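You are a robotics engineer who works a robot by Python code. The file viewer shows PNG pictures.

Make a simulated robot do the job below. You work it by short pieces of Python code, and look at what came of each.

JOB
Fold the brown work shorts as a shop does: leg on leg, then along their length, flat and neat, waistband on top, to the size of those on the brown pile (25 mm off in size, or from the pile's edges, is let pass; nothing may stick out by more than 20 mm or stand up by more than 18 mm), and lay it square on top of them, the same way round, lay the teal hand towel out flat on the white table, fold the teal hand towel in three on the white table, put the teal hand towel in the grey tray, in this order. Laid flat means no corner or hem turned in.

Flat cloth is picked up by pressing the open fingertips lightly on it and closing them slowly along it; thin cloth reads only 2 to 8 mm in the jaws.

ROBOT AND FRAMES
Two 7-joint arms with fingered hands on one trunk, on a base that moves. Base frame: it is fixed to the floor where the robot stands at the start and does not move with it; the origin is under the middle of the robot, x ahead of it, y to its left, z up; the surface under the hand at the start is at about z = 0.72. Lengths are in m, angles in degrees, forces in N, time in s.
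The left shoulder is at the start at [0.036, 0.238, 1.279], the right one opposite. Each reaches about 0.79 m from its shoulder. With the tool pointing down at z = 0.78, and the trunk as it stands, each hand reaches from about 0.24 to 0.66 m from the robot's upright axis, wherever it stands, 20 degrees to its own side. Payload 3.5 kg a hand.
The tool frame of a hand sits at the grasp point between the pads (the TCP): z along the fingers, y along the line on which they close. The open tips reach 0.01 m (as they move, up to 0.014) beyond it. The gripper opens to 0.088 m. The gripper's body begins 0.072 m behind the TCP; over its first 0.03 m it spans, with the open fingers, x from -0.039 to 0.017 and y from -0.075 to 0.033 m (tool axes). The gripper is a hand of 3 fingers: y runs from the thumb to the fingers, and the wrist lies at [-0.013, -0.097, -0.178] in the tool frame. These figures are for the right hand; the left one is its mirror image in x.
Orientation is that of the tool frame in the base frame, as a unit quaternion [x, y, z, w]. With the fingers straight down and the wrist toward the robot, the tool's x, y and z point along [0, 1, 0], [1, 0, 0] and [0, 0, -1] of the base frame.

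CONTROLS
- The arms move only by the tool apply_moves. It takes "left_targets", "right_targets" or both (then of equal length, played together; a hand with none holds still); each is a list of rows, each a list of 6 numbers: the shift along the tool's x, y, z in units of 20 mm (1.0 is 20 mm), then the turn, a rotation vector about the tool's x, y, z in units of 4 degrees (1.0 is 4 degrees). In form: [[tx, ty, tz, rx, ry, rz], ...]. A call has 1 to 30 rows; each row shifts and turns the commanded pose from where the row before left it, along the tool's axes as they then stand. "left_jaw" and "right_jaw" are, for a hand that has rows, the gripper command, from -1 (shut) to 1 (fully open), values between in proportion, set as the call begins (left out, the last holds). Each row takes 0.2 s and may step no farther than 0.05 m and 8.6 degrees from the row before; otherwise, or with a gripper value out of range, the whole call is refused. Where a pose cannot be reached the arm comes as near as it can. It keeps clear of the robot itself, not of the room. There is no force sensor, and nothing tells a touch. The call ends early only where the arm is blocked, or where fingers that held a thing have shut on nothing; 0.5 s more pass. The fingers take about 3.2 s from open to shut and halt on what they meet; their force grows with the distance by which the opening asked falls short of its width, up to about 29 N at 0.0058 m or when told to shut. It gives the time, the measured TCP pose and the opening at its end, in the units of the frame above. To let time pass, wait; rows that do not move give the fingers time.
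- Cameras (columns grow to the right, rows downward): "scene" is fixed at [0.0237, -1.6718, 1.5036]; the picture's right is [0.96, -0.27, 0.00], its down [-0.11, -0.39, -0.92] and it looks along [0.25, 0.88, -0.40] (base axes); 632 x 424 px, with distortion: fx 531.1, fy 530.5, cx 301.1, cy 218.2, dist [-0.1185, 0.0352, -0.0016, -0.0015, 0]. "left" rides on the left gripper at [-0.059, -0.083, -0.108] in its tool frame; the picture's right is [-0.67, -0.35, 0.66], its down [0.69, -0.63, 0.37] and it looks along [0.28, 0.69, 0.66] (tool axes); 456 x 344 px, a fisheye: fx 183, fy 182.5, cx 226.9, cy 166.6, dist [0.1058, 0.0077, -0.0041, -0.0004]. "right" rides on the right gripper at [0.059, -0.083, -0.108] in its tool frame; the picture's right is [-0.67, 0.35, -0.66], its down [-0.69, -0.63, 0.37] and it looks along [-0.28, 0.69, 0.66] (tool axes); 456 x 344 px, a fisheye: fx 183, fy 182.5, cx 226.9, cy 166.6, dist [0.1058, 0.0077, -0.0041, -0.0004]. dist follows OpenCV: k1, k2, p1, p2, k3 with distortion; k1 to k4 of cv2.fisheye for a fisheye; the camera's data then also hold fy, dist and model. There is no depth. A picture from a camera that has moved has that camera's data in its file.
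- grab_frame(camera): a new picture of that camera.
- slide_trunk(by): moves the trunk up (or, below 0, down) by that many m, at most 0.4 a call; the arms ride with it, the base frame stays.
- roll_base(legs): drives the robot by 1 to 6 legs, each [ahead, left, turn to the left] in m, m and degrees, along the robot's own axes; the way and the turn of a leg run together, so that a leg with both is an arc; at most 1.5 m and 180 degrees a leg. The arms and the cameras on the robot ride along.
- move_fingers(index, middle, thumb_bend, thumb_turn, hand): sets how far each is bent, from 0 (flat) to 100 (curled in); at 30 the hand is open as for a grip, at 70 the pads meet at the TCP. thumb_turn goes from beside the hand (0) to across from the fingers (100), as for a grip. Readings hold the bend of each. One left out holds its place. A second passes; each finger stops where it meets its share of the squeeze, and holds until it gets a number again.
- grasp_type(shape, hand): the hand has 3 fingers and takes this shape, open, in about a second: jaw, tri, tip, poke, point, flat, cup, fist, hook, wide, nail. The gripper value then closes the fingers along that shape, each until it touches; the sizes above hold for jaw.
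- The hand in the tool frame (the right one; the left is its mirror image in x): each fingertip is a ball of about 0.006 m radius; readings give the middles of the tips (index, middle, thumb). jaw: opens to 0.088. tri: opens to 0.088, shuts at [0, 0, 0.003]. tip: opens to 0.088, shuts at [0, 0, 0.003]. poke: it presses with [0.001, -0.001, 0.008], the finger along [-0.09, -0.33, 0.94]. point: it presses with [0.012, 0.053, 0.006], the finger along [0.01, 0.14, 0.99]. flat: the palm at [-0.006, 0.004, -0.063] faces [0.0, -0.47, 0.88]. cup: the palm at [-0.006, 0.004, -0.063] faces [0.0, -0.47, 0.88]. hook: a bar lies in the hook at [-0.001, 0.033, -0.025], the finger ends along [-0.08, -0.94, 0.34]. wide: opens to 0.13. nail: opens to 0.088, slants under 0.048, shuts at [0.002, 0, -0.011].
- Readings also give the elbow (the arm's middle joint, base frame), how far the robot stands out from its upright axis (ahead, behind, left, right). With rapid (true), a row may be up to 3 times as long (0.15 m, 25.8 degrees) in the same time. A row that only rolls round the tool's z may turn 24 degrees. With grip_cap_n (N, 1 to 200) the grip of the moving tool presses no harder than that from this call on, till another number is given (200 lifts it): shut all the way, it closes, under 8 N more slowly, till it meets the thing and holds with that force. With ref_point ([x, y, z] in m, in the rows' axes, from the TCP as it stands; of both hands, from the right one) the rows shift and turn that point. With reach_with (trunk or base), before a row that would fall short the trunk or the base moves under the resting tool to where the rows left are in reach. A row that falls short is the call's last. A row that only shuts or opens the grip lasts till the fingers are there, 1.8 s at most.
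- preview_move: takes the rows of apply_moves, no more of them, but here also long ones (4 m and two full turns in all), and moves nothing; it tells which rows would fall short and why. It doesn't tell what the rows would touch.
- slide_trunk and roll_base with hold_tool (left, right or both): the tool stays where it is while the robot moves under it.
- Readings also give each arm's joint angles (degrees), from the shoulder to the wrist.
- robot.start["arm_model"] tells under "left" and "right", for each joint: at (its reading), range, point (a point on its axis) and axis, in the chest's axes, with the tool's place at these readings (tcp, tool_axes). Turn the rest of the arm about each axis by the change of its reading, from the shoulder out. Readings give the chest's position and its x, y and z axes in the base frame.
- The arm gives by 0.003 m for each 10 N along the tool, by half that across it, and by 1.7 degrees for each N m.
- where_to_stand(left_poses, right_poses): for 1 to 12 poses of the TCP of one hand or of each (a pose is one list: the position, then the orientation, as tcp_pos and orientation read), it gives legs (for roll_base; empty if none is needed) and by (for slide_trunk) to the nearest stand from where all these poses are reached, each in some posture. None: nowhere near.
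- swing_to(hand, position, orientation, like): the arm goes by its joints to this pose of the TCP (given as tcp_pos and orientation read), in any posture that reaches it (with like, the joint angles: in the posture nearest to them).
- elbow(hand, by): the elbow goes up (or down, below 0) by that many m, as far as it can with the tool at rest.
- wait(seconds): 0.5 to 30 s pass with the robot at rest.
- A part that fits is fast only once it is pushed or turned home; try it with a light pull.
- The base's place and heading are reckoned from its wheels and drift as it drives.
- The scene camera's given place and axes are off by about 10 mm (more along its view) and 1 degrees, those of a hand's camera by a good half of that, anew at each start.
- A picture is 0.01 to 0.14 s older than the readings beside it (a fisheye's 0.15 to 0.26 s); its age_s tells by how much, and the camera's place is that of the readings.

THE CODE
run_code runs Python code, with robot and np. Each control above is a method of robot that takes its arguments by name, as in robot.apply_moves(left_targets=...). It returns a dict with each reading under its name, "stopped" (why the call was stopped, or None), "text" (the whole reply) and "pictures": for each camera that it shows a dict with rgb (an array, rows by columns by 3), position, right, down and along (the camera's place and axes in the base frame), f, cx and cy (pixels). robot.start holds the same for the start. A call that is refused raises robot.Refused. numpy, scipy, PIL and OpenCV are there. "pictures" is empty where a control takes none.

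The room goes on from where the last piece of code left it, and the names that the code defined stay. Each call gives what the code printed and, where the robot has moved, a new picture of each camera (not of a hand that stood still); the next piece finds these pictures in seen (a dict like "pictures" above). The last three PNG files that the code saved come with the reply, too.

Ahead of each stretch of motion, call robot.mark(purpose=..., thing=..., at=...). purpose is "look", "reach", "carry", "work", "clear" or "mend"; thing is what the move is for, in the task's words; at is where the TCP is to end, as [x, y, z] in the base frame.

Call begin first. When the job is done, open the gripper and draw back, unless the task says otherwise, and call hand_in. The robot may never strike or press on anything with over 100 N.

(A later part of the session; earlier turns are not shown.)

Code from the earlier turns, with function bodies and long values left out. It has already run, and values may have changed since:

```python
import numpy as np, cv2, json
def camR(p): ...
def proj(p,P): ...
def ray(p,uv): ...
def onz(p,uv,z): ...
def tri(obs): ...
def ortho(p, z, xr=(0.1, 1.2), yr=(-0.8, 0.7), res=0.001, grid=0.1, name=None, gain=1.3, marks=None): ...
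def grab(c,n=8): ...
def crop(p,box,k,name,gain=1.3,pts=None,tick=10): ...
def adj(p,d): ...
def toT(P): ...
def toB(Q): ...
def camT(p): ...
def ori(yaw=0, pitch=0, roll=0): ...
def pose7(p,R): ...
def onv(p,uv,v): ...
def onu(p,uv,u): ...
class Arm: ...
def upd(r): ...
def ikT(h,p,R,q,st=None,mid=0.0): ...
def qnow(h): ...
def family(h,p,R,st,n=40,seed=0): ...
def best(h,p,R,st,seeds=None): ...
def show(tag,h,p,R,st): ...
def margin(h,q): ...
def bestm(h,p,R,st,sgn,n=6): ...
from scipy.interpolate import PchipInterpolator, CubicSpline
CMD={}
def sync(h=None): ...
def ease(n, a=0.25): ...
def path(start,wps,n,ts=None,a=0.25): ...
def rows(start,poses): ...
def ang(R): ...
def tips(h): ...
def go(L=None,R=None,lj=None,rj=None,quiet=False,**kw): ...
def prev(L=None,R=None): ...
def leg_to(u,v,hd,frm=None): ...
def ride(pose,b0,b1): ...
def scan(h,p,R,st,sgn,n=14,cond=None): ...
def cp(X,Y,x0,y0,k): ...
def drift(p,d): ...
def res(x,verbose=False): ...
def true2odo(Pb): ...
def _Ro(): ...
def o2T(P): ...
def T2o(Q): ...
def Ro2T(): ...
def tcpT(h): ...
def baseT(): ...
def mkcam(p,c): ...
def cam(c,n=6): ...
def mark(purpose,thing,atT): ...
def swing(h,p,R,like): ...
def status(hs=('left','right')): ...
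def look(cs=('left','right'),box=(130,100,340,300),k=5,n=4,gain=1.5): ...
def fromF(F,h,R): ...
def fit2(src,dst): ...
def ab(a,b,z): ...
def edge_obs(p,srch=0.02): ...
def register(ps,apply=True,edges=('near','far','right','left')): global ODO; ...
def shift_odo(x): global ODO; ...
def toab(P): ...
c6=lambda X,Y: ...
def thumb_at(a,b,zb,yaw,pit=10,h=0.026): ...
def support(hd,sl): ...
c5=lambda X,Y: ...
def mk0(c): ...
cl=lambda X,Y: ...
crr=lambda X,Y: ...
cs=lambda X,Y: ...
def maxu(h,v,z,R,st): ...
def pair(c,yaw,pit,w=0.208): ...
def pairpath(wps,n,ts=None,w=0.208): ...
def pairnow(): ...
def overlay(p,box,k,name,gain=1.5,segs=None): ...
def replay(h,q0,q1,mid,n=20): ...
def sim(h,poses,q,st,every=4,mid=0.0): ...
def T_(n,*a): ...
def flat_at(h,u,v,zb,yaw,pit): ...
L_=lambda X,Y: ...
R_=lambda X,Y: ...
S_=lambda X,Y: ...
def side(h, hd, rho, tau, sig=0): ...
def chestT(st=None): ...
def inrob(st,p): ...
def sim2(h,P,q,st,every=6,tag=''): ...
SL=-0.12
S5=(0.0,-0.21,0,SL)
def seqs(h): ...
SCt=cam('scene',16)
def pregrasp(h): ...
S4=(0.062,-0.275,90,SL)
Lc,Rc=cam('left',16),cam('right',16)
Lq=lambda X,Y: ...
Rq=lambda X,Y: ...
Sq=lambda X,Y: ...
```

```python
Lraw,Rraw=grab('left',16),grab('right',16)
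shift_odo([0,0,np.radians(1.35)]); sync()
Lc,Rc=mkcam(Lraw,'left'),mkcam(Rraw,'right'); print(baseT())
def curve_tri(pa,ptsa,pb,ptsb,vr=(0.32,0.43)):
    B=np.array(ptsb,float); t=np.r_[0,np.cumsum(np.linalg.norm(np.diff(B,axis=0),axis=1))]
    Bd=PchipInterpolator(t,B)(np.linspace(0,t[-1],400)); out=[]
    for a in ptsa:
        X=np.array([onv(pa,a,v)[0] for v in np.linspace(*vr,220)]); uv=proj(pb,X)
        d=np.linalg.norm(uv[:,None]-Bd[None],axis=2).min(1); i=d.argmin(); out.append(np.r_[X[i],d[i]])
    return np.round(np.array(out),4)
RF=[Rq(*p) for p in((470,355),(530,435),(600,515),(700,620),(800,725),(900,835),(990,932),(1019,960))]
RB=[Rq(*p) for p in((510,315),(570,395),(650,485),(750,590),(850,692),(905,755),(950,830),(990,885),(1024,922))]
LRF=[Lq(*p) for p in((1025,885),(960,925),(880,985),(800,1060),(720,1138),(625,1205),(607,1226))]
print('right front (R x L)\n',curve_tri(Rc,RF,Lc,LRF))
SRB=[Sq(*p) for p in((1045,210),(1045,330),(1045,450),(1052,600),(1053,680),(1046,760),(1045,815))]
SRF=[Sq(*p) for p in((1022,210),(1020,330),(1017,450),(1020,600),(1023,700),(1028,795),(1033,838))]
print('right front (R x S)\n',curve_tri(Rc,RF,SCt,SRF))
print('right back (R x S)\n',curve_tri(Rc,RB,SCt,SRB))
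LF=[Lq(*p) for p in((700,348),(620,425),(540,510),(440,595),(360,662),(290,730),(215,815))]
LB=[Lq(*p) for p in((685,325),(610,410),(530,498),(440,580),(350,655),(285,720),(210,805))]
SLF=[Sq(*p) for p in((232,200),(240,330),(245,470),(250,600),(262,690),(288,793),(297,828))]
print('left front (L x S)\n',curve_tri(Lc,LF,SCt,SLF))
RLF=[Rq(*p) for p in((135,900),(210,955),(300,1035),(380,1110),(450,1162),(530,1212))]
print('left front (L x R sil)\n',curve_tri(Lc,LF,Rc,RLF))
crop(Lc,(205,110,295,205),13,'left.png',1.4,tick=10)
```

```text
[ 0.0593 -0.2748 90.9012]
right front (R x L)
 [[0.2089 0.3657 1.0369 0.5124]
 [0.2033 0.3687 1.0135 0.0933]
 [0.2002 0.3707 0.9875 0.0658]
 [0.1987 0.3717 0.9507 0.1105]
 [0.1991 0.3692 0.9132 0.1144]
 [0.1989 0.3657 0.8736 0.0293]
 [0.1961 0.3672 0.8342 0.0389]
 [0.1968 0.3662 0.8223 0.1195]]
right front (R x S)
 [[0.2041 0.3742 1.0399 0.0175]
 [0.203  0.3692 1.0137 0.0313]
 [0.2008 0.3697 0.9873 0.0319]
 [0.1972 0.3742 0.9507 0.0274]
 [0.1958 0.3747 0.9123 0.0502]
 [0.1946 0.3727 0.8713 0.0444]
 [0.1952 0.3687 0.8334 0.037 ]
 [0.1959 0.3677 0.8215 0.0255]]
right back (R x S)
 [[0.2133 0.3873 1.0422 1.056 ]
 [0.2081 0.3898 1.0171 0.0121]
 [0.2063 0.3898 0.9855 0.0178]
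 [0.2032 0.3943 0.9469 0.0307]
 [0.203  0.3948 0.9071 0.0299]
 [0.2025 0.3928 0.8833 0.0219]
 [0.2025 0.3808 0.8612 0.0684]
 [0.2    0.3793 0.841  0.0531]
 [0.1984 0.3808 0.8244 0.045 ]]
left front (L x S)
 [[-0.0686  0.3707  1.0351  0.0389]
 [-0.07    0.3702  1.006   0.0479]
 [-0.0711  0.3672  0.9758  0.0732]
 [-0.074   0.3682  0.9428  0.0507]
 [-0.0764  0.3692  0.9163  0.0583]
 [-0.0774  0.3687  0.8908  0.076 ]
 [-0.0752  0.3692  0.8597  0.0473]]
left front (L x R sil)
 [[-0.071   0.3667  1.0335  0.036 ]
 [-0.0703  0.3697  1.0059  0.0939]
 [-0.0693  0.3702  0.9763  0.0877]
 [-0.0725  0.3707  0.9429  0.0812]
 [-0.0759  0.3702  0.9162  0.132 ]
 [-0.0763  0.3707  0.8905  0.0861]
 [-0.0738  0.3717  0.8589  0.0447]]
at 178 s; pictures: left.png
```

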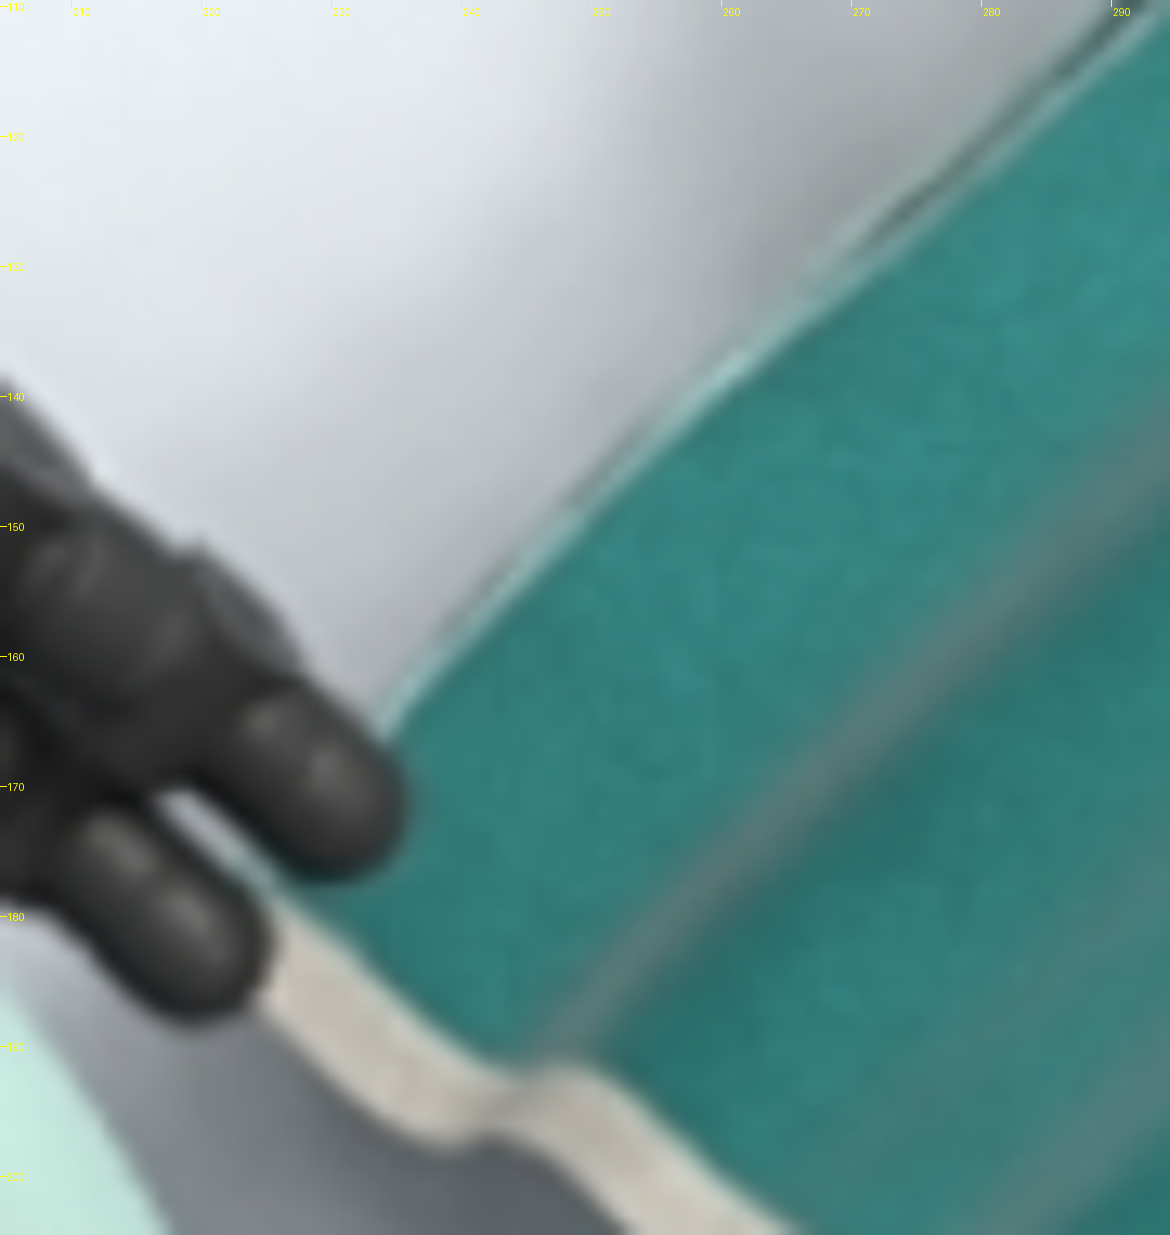

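```python
def ftip(h,u,v,z,tau=15,rho=0,yo=0.0295):
    R=side(h,90,rho,tau); return (np.array([u,v,z])-R@np.array([0,yo,0.002]),R)
HV={'left':ftip('left',-0.113,0.379,0.905),'right':ftip('right',0.238,0.382,0.905)}
IN={'left':ftip('left',-0.052,0.382,0.90),'right':ftip('right',0.173,0.382,0.90)}
DN={'left':ftip('left',-0.050,0.379,0.851),'right':ftip('right',0.174,0.378,0.851)}
b=baseT(); S4=(b[0],b[1],b[2],SL)
for h,s in(('left',1),('right',-1)):
  for q in([qnow(h)] if h=='left' else [qnow(h),ikT(h,*CMD[h],np.radians([6,13,4,98,102,-42,24]),None)[0]]):
    q=sim2(h,path(CMD[h],[HV[h]],8),q,None,8,'hover')
    q=sim2(h,path(HV[h],[IN[h],DN[h]],10),q,None,10,'in')
    uc=DN[h][0][0]; vc=-0.2+s*0.112
    up=path(DN[h],[(np.array([uc,0.28,0.95]),side(h,90,0,18)),(np.array([uc,0.25,1.2]),side(h,90,0,22)),(np.array([uc,0.20,1.49]),side(h,90,-15,28))],24)
    q=sim2(h,up,q,None,6,'lift')
    lay=path(ride(up[-1],S4,S5),[(np.array([0.825,vc,1.2]),side(h,0,25,45,10)),(np.array([0.59,vc,0.97]),side(h,0,55,45,10)),(np.array([0.36,vc,0.74]),side(h,0,75,45,10))],30,ts=[0.33,0.66,1])
    q=sim2(h,lay,q,S5,10,'lay'); print()
```

```text
hover l 7 [-0.107  0.35   0.905] e0.000/0 m34 [ 31  11  10  74 103 -50  24] elb [-0.23 -0.08  0.88] wr [-0.25  0.21  0.89]
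in l 9 [-0.044  0.35   0.851] e0.000/0 m25 [ 32   2  10  65 104 -47   8] elb [-0.18 -0.07  0.88] wr [-0.19  0.21  0.84]
lift l 5 [-0.044  0.281  0.947] e0.000/0 m28 [ 18   5   1 102  74 -43  50] elb [-0.2  -0.14  0.85] wr [-0.18  0.13  0.93]
lift l 11 [-0.044  0.253  1.175] e0.000/0 m16 [ 40   6   8 127  57 -83 106] elb [-0.19 -0.03  0.91] wr [-0.17  0.1   1.16]
lift l 17 [-0.044  0.22   1.386] e0.000/0 m20 [  74   15   11  124   61 -106  129] elb [-0.19  0.08  1.06] wr [-0.16  0.06  1.35]
lift l 23 [-0.044  0.2    1.49 ] e0.000/0 m29 [  91   19   12  114   60 -109  131] elb [-0.18  0.1   1.15] wr [-0.16  0.04  1.43]
lay l 9 [ 0.817 -0.089  1.238] e0.000/0 m38 [ 91  16   7  41  29 -59 116] elb [0.38 0.01 1.15] wr [ 0.63 -0.03  1.28]
lay l 19 [ 0.55  -0.088  0.931] e0.000/0 m8 [  37  -14   12  112   38 -131  142] elb [ 0.21 -0.06  0.9 ] wr [ 0.43 -0.03  1.08]
lay l 29 [ 0.36  -0.088  0.74 ] e0.000/0 m10 [  -6  -13   -7  123   32 -114  136] elb [ 0.01 -0.04  0.85] wr [ 0.29 -0.03  0.92]

hover r 7 [0.232 0.353 0.905] e0.000/0 m15 [ 32  37 -23  75 149 -23  -5] elb [ 0.45 -0.06  0.93] wr [0.38 0.21 0.89]
in r 9 [0.168 0.349 0.851] e0.000/0 m18 [ 32  23 -21  67 145 -24 -14] elb [ 0.39 -0.06  0.9 ] wr [0.32 0.21 0.84]
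lift r 5 [0.168 0.281 0.948] e0.000/0 m22 [ 28  47 -37 104 141  11  -8] elb [ 0.49 -0.09  0.95] wr [0.31 0.13 0.93]
lift r 11 [0.168 0.253 1.175] e0.000/0 m1 [ 80  82 -70 131 162  42   2] elb [ 0.55 -0.04  1.2 ] wr [0.3  0.1  1.16]
lift r 17 [0.168 0.22  1.386] e0.007/3 m1 [ 168   80 -141  125  162   38   36] elb [ 0.49 -0.13  1.39] wr [0.29 0.06 1.35]
lift r 23 [0.168 0.2   1.49 ] e0.022/9 m1 [ 168   81 -132  115  162   32   37] elb [ 0.49 -0.13  1.39] wr [0.28 0.04 1.43]
lay r 9 [ 0.817 -0.312  1.238] e0.000/0 m1 [ 126   28 -145   40  146  -11  123] elb [ 0.35 -0.43  1.3 ] wr [ 0.63 -0.37  1.28]
lay r 19 [ 0.55  -0.312  0.931] e0.022/10 m1 [ 130   40 -145  101  108  -15  170] elb [ 0.33 -0.49  1.33] wr [ 0.43 -0.37  1.08]
lay r 29 [ 0.36  -0.312  0.74 ] e0.043/20 m1 [ 107   32 -145  105  104   -8  170] elb [ 0.37 -0.48  1.2 ] wr [ 0.29 -0.37  0.92]

hover r 7 [0.232 0.353 0.905] e0.000/0 m39 [ 29  17   6  75 108 -45  23] elb [ 0.37 -0.07  0.89] wr [0.38 0.21 0.89]
in r 9 [0.168 0.349 0.851] e0.000/0 m29 [ 30   7   6  67 109 -43   8] elb [ 0.32 -0.08  0.88] wr [0.32 0.21 0.84]
lift r 5 [0.168 0.281 0.948] e0.000/0 m36 [ 17  13  -3 104  73 -35  54] elb [ 0.36 -0.14  0.86] wr [0.31 0.13 0.93]
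lift r 11 [0.168 0.253 1.175] e0.000/0 m15 [ 39  13   6 129  57 -80 110] elb [ 0.34 -0.03  0.91] wr [0.3  0.1  1.16]
lift r 17 [0.168 0.22  1.386] e0.000/0 m19 [  72   23    9  125   63 -104  133] elb [0.34 0.08 1.06] wr [0.29 0.06 1.35]
lift r 23 [0.168 0.2   1.49 ] e0.000/0 m28 [  89   26    9  115   63 -107  135] elb [0.33 0.1  1.16] wr [0.28 0.04 1.43]
lay r 9 [ 0.817 -0.312  1.238] e0.000/0 m38 [ 92  16   0  40  30 -58 121] elb [ 0.38 -0.43  1.15] wr [ 0.63 -0.37  1.28]
lay r 19 [ 0.55  -0.312  0.931] e0.000/0 m12 [  37  -10    4  111   41 -130  150] elb [ 0.21 -0.38  0.89] wr [ 0.43 -0.37  1.08]
lay r 29 [ 0.36  -0.312  0.74 ] e0.000/0 m17 [  -5   -6  -15  121   34 -114  147] elb [ 0.01 -0.41  0.85] wr [ 0.29 -0.37  0.92]
at 178 s; pictures: none, as the robot has not moved
```

```python
r=upd(robot.elbow(hand='right',by=-0.06)); status(['right'])
mark('reach','teal hand towel',DN['right'][0])
PL=path(CMD['left'],[HV['left']],9); PR=path(CMD['right'],[HV['right']],9)
go(PL,PR,rj=0.1); print(tips('left'),tips('right'))
Lc2,Rc2=cam('left',12),cam('right',12)
crop(Lc2,(170,20,400,290),5,'left.png',1.3,tick=20); crop(Rc2,(60,20,290,290),5,'right.png',1.3,tick=20)
```

```text
right tcp [0.2624 0.2324 0.885 ] [-23.9 -99.6  89.8] err mm [ 0.5  0.3 -0.6] gap 0.0818 bend [31.0, 30.0, 34.0, 97.0] 
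    q [6.5, 18.9, 6.2, 98.6, 111.0, -46.4, 25.4] elb [ 0.4   -0.194  0.86 ]
t 181.3 base [ 0.0594 -0.2747 90.9012] chest z 1.149 trunk [-0.226, 0.229] out [0.56, 0.26, 0.39, 0.41]
left tcp [-0.107   0.351   0.9047] [-38.9 144.1 -89.7] err mm [ 0.3  1.  -0.3] gap 0.047 bend [48.0, 48.0, 48.0, 100.0] 
    q [29.8, 13.0, 7.5, 75.4, 104.3, -47.4, 23.8] elb [-0.236 -0.079  0.883]
right tcp [0.2329 0.3531 0.9045] [  2.3 -72.7  89.9] err mm [ 0.6  0.1 -0.5] gap 0.0478 bend [48.0, 48.0, 49.0, 100.0] 
    q [28.3, 17.8, 3.9, 76.4, 108.1, -43.4, 23.1] elb [ 0.378 -0.077  0.886]
t 183.6 base [ 0.0594 -0.2747 90.9012] chest z 1.1491 trunk [-0.226, 0.229] out [0.68, 0.26, 0.36, 0.38]
[[-0.1123  0.3805  0.9099]
 [-0.1114  0.3809  0.8956]
 [-0.0966  0.3224  0.9045]] [[0.2386 0.3827 0.9095]
 [0.238  0.3838 0.896 ]
 [0.2234 0.324  0.9039]]
at 184 s; pictures: scene, right, left, left.png, right.png
```

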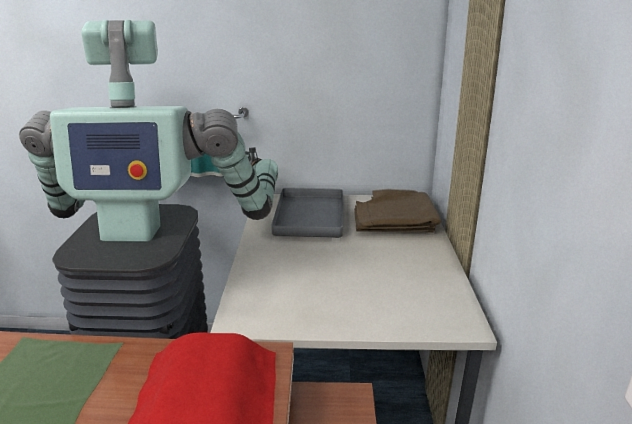

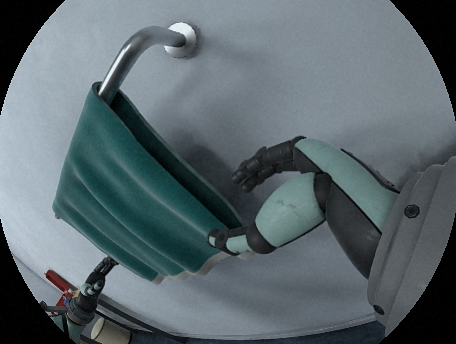

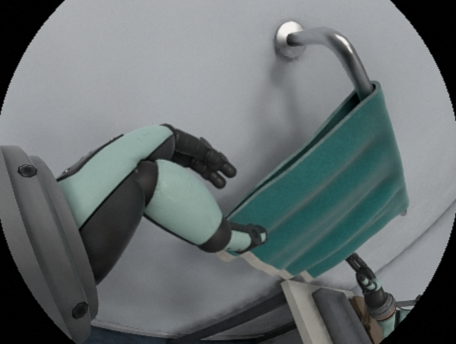

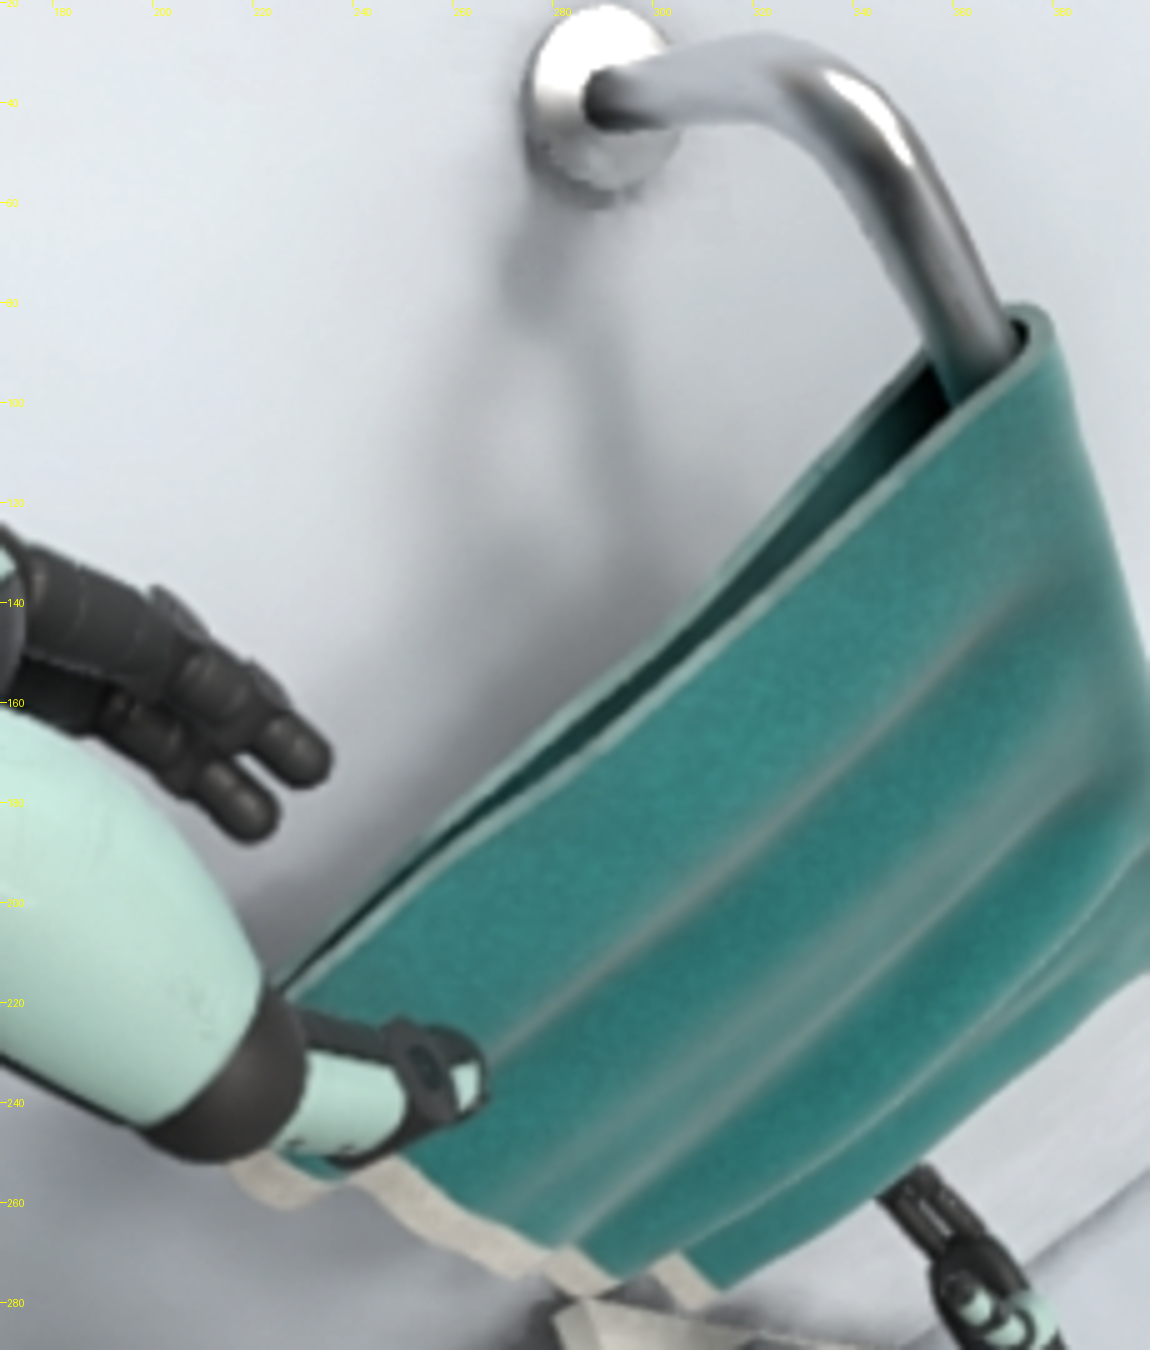

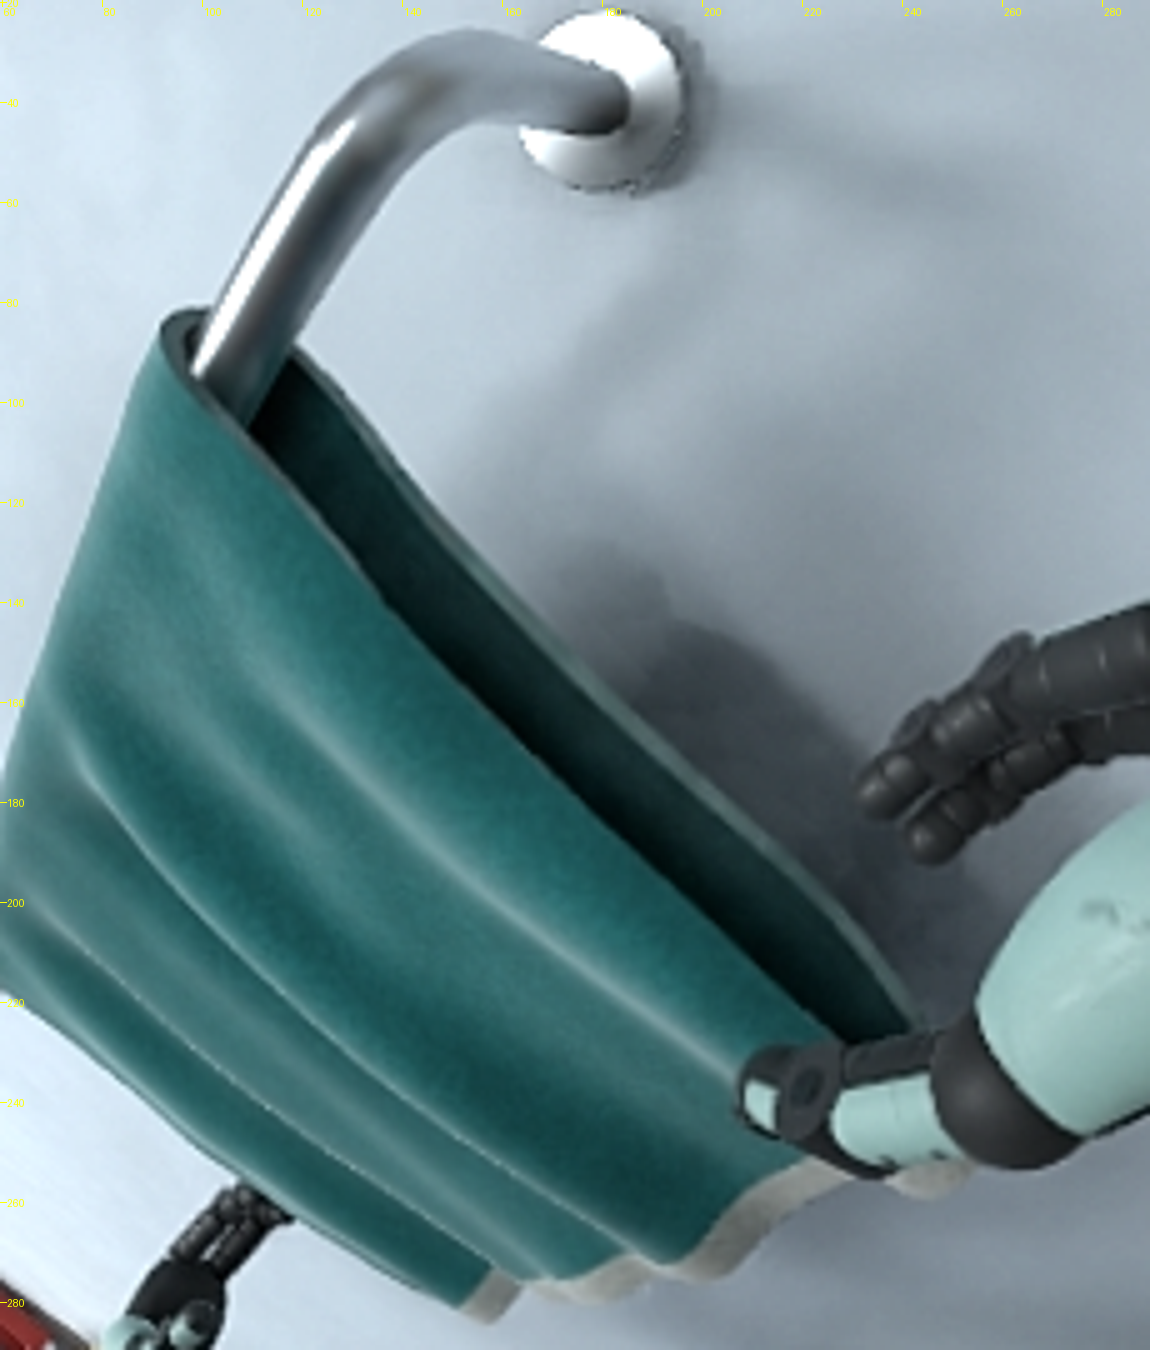

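```python
L2=lambda X,Y:cp(X,Y,170,20,5); R2=lambda X,Y:cp(X,Y,60,20,5)
LF2=[L2(*p) for p in((950,415),(850,510),(750,605),(650,700),(560,770),(470,835),(380,912),(290,995))]
LB2=[L2(*p) for p in((920,360),(820,470),(720,580),(640,660),(550,735),(450,822),(360,905),(280,980))]
print('left front\n',curve_tri(Lc2,LF2,Lc,LF)); print('left front x scene\n',curve_tri(Lc2,LF2,SCt,SLF))
LB=[Lq(*p) for p in((685,322),(610,408),(530,495),(440,577),(370,642),(285,720),(210,808))]
print('left back\n',curve_tri(Lc2,LB2,Lc,LB))
RF2=[R2(*p) for p in((250,435),(330,535),(385,602),(500,725),(620,835),(730,935),(845,1040))]
RB2=[R2(*p) for p in((300,352),(365,430),(450,538),(560,655),(670,760),(780,860),(850,935),(920,1025))]
print('right front\n',curve_tri(Rc2,RF2,Rc,RF)); print('right back\n',curve_tri(Rc2,RB2,Rc,RB))
print('right back x scene\n',curve_tri(Rc2,RB2,SCt,SRB))
print(proj(Lc2,tips('left')),[L2(302,757),L2(248,812)]); print(proj(Rc2,tips('right')),[R2(886,790),R2(935,835)])
```

```text
left front
 [[-0.0672  0.3732  1.0358  0.0958]
 [-0.0676  0.3742  1.0097  0.0501]
 [-0.0642  0.3788  0.9851  0.0377]
 [-0.0683  0.3747  0.9588  0.0933]
 [-0.0705  0.3753  0.9376  0.0756]
 [-0.0712  0.3783  0.9157  0.0628]
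 [-0.072   0.3783  0.891   0.0678]
 [-0.0694  0.3803  0.8612  0.0405]]
left front x scene
 [[-0.0691  0.3712  1.0346  0.0757]
 [-0.07    0.3717  1.0086  0.0911]
 [-0.0718  0.3707  0.9834  0.0479]
 [-0.0735  0.3692  0.9587  0.0861]
 [-0.0751  0.3702  0.9383  0.0624]
 [-0.077   0.3717  0.9177  0.0915]
 [-0.0783  0.3712  0.8945  0.0477]
 [-0.077   0.3717  0.8673  0.0717]]
left back
 [[-0.0682  0.3888  1.0448  1.402 ]
 [-0.0614  0.3953  1.0173  0.1367]
 [-0.0613  0.3933  0.9863  0.0397]
 [-0.0644  0.3893  0.9631  0.1115]
 [-0.0652  0.3908  0.9394  0.1279]
 [-0.0678  0.3893  0.912   0.0356]
 [-0.0719  0.3843  0.887   0.0188]
 [-0.0673  0.3888  0.8576  0.0294]]
right front
 [[0.2048 0.3717 1.0359 0.0788]
 [0.2012 0.3722 1.0135 0.1522]
 [0.2017 0.3692 0.9976 0.1516]
 [0.2026 0.3657 0.9678 0.0231]
 [0.2007 0.3677 0.9379 0.065 ]
 [0.1983 0.3697 0.9072 0.1159]
 [0.1958 0.3707 0.8705 0.0763]]
right back
 [[0.2146 0.3863 1.0428 0.8734]
 [0.2066 0.3948 1.027  0.1235]
 [0.2079 0.3878 0.999  0.0388]
 [0.2082 0.3853 0.9686 0.0632]
 [0.2079 0.3858 0.9389 0.0907]
 [0.2062 0.3888 0.9066 0.0384]
 [0.2055 0.3868 0.8833 0.0597]
 [0.1903 0.3984 0.8426 0.0097]]
right back x scene
 [[0.2139 0.3873 1.0433 1.3539]
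 [0.2081 0.3928 1.0263 0.0664]
 [0.2072 0.3888 0.9992 0.0147]
 [0.2056 0.3888 0.9685 0.0384]
 [0.2037 0.3913 0.9376 0.0658]
 [0.2035 0.3923 0.905  0.0423]
 [0.2029 0.3903 0.8811 0.0427]
 [0.2004 0.3858 0.853  0.023 ]]
[[229.0483 168.2652]
 [219.2859 179.1934]
 [255.154  228.9896]] [(229.9, 170.9), (219.1, 181.9)]
[[236.0432 177.9438]
 [244.8173 186.8587]
 [215.6713 237.5854]] [(236.7, 177.5), (246.5, 186.5)]
at 184 s; pictures: none, as the robot has not moved
```

```python
PL=path(CMD['left'],[ftip('left',-0.088,0.386,0.928),ftip('left',-0.072,0.3805,0.930),ftip('left',-0.052,0.371,0.922)],11,ts=[0.4,0.68,1])
PR=path(CMD['right'],[ftip('right',0.214,0.379,0.915),ftip('right',0.197,0.378,0.915),ftip('right',0.174,0.370,0.91)],11,ts=[0.4,0.68,1])
go(PL,PR); print(tips('left'),tips('right'))
Lc3,Rc3=cam('left',8),cam('right',8)
crop(Lc3,(150,60,400,300),5,'left.png',1.3,tick=20); crop(Rc3,(60,60,310,300),5,'right.png',1.3,tick=20)
```

```text
left tcp [-0.0468  0.3429  0.9218] [-54.2 159.3 -89.7] err mm [-0.5  0.9 -0.2] gap 0.047 bend [48.0, 48.0, 48.0, 100.0] 
    q [28.9, 13.0, -3.2, 82.7, 93.5, -35.3, 32.0] elb [-0.231 -0.083  0.88 ]
right tcp [0.1681 0.3417 0.9094] [  2.3 -72.7  89.9] err mm [-0.2  0.8 -0.6] gap 0.0478 bend [48.0, 48.0, 49.0, 100.0] 
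    q [27.1, 13.7, -2.7, 82.7, 95.8, -34.7, 29.4] elb [ 0.355 -0.085  0.877]
t 186.3 base [ 0.0594 -0.2747 90.9012] chest z 1.1493 trunk [-0.226, 0.229] out [0.67, 0.26, 0.35, 0.36]
[[-0.0521  0.3725  0.927 ]
 [-0.0511  0.3729  0.9127]
 [-0.0365  0.3143  0.9217]] [[0.1737 0.3714 0.9144]
 [0.1731 0.3725 0.9009]
 [0.1585 0.3127 0.9088]]
at 186 s; pictures: scene, right, left, left.png, right.png
```

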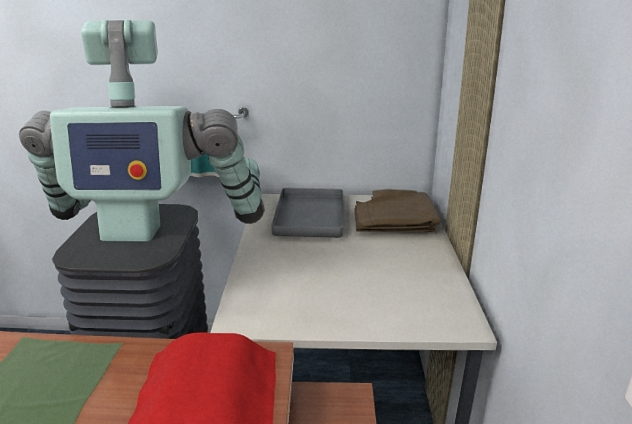

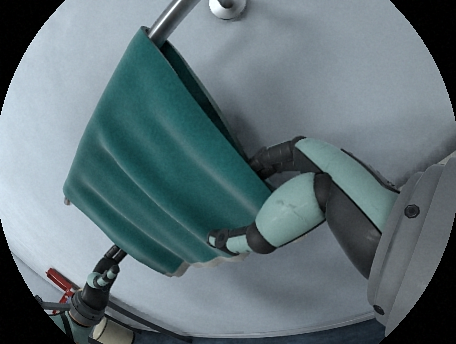

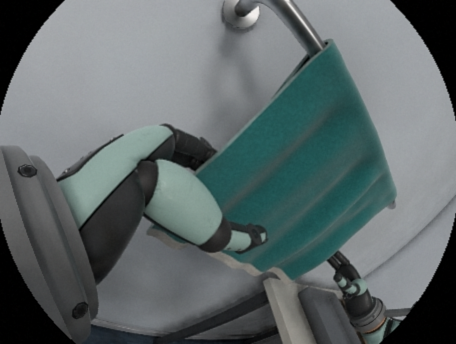

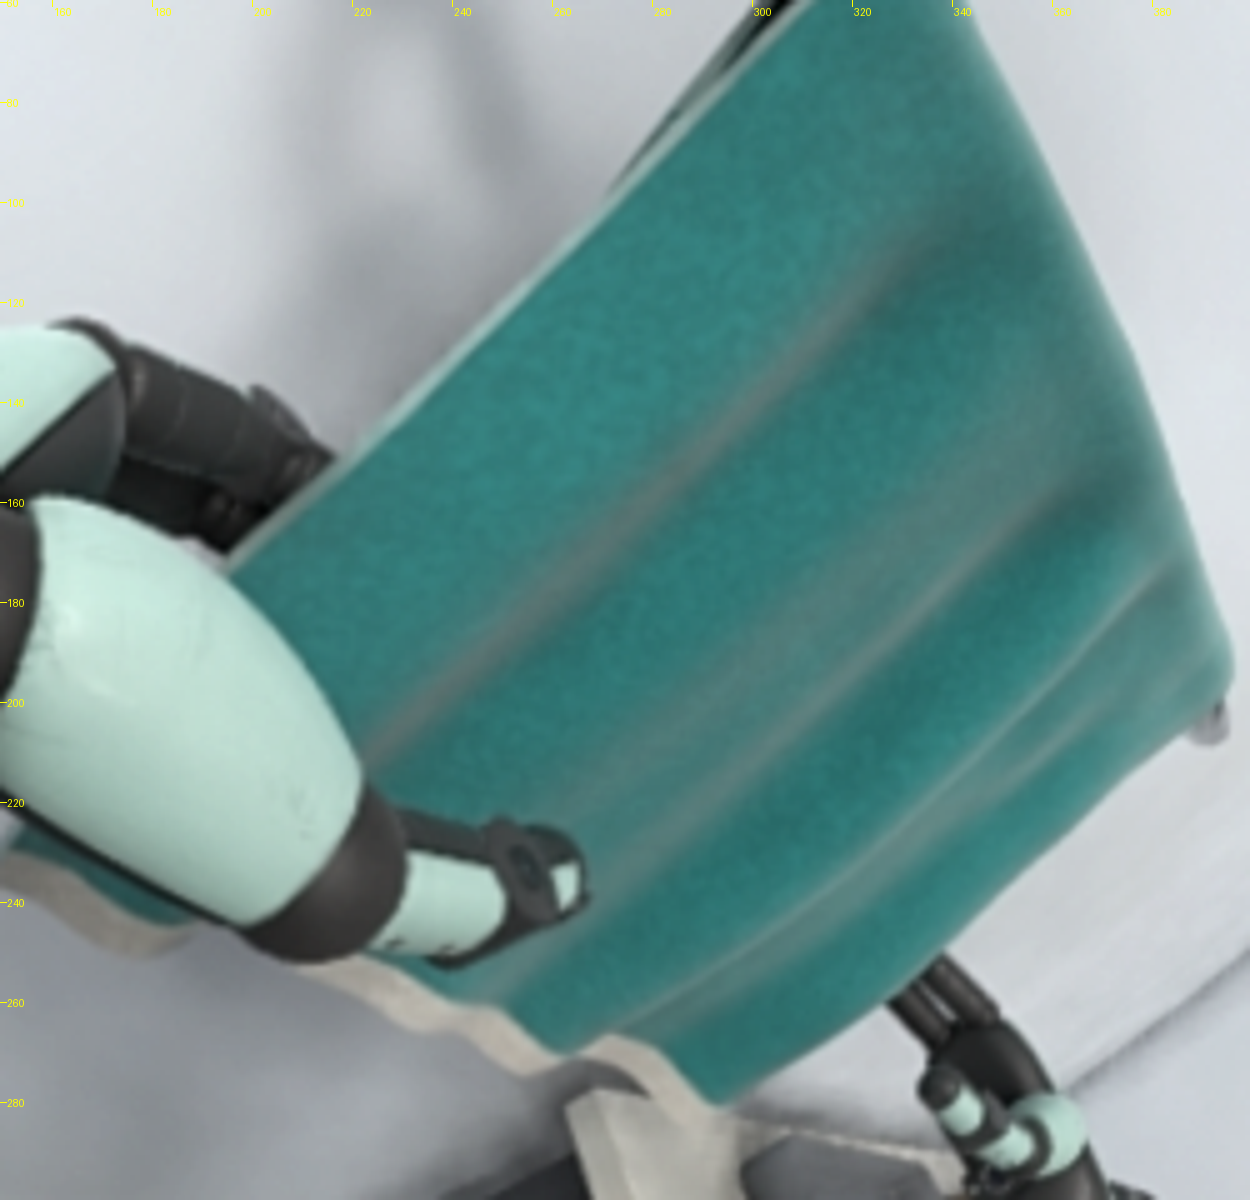

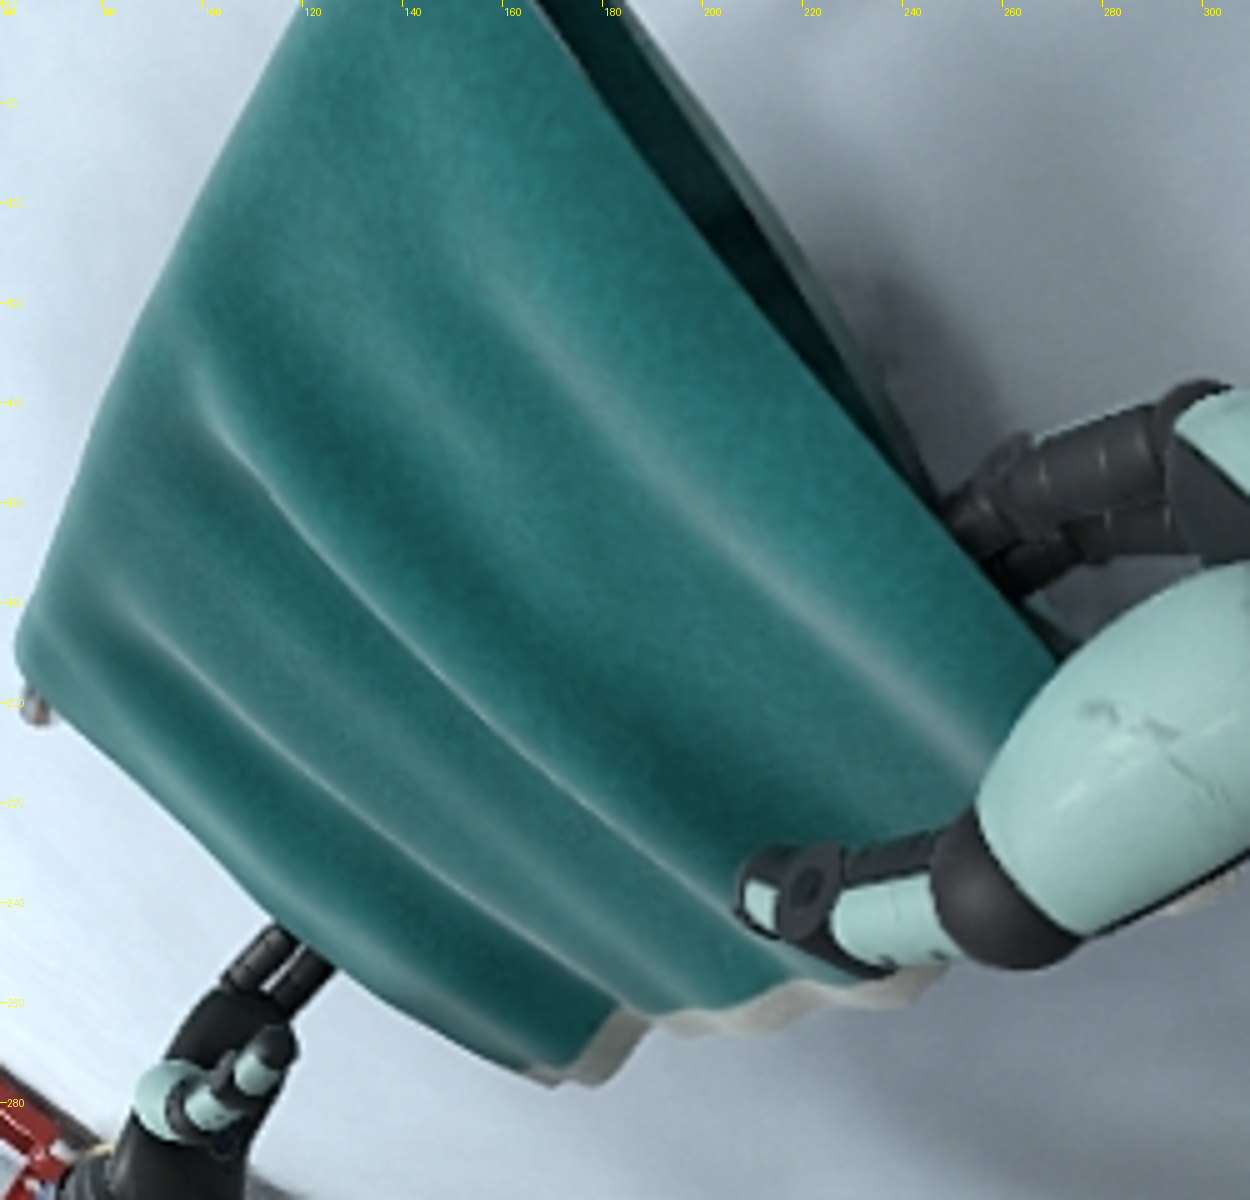

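```python
DN={'left':ftip('left',-0.050,0.356,0.853),'right':ftip('right',0.173,0.356,0.853)}
PL=path(CMD['left'],[DN['left']],9); PR=path(CMD['right'],[DN['right']],9)
go(PL,PR,lj=-0.3,rj=-0.3); print(tips('left'),tips('right'))
Lc3,Rc3=cam('left',8),cam('right',8)
crop(Lc3,(150,20,400,280),5,'left.png',1.3,tick=20); crop(Rc3,(60,20,310,280),5,'right.png',1.3,tick=20)
```

```text
left tcp [-0.0446  0.3281  0.853 ] [-38.9 144.1 -89.7] err mm [-0.3  1.1  0. ] gap 0.0287 bend [56.0, 56.0, 57.0, 100.0] 
    q [26.2, 12.8, -6.8, 73.5, 115.1, -32.6, 6.2] elb [-0.232 -0.097  0.873]
right tcp [0.1681 0.3277 0.8527] [  2.3 -72.7  89.9] err mm [ 0.8  0.7 -0.3] gap 0.0299 bend [57.0, 56.0, 57.0, 100.0] 
    q [24.4, 11.7, -3.0, 75.4, 111.0, -34.9, 9.6] elb [ 0.348 -0.099  0.869]
t 190.1 base [ 0.0594 -0.2747 90.9012] chest z 1.149 trunk [-0.226, 0.229] out [0.65, 0.26, 0.35, 0.35]
[[-0.0461  0.3486  0.8584]
 [-0.0466  0.3495  0.8446]
 [-0.0355  0.3089  0.8521]] [[0.1708 0.3486 0.8577]
 [0.1707 0.3488 0.8439]
 [0.1597 0.3069 0.8525]]
at 190 s; pictures: scene, right, left, left.png, right.png
```

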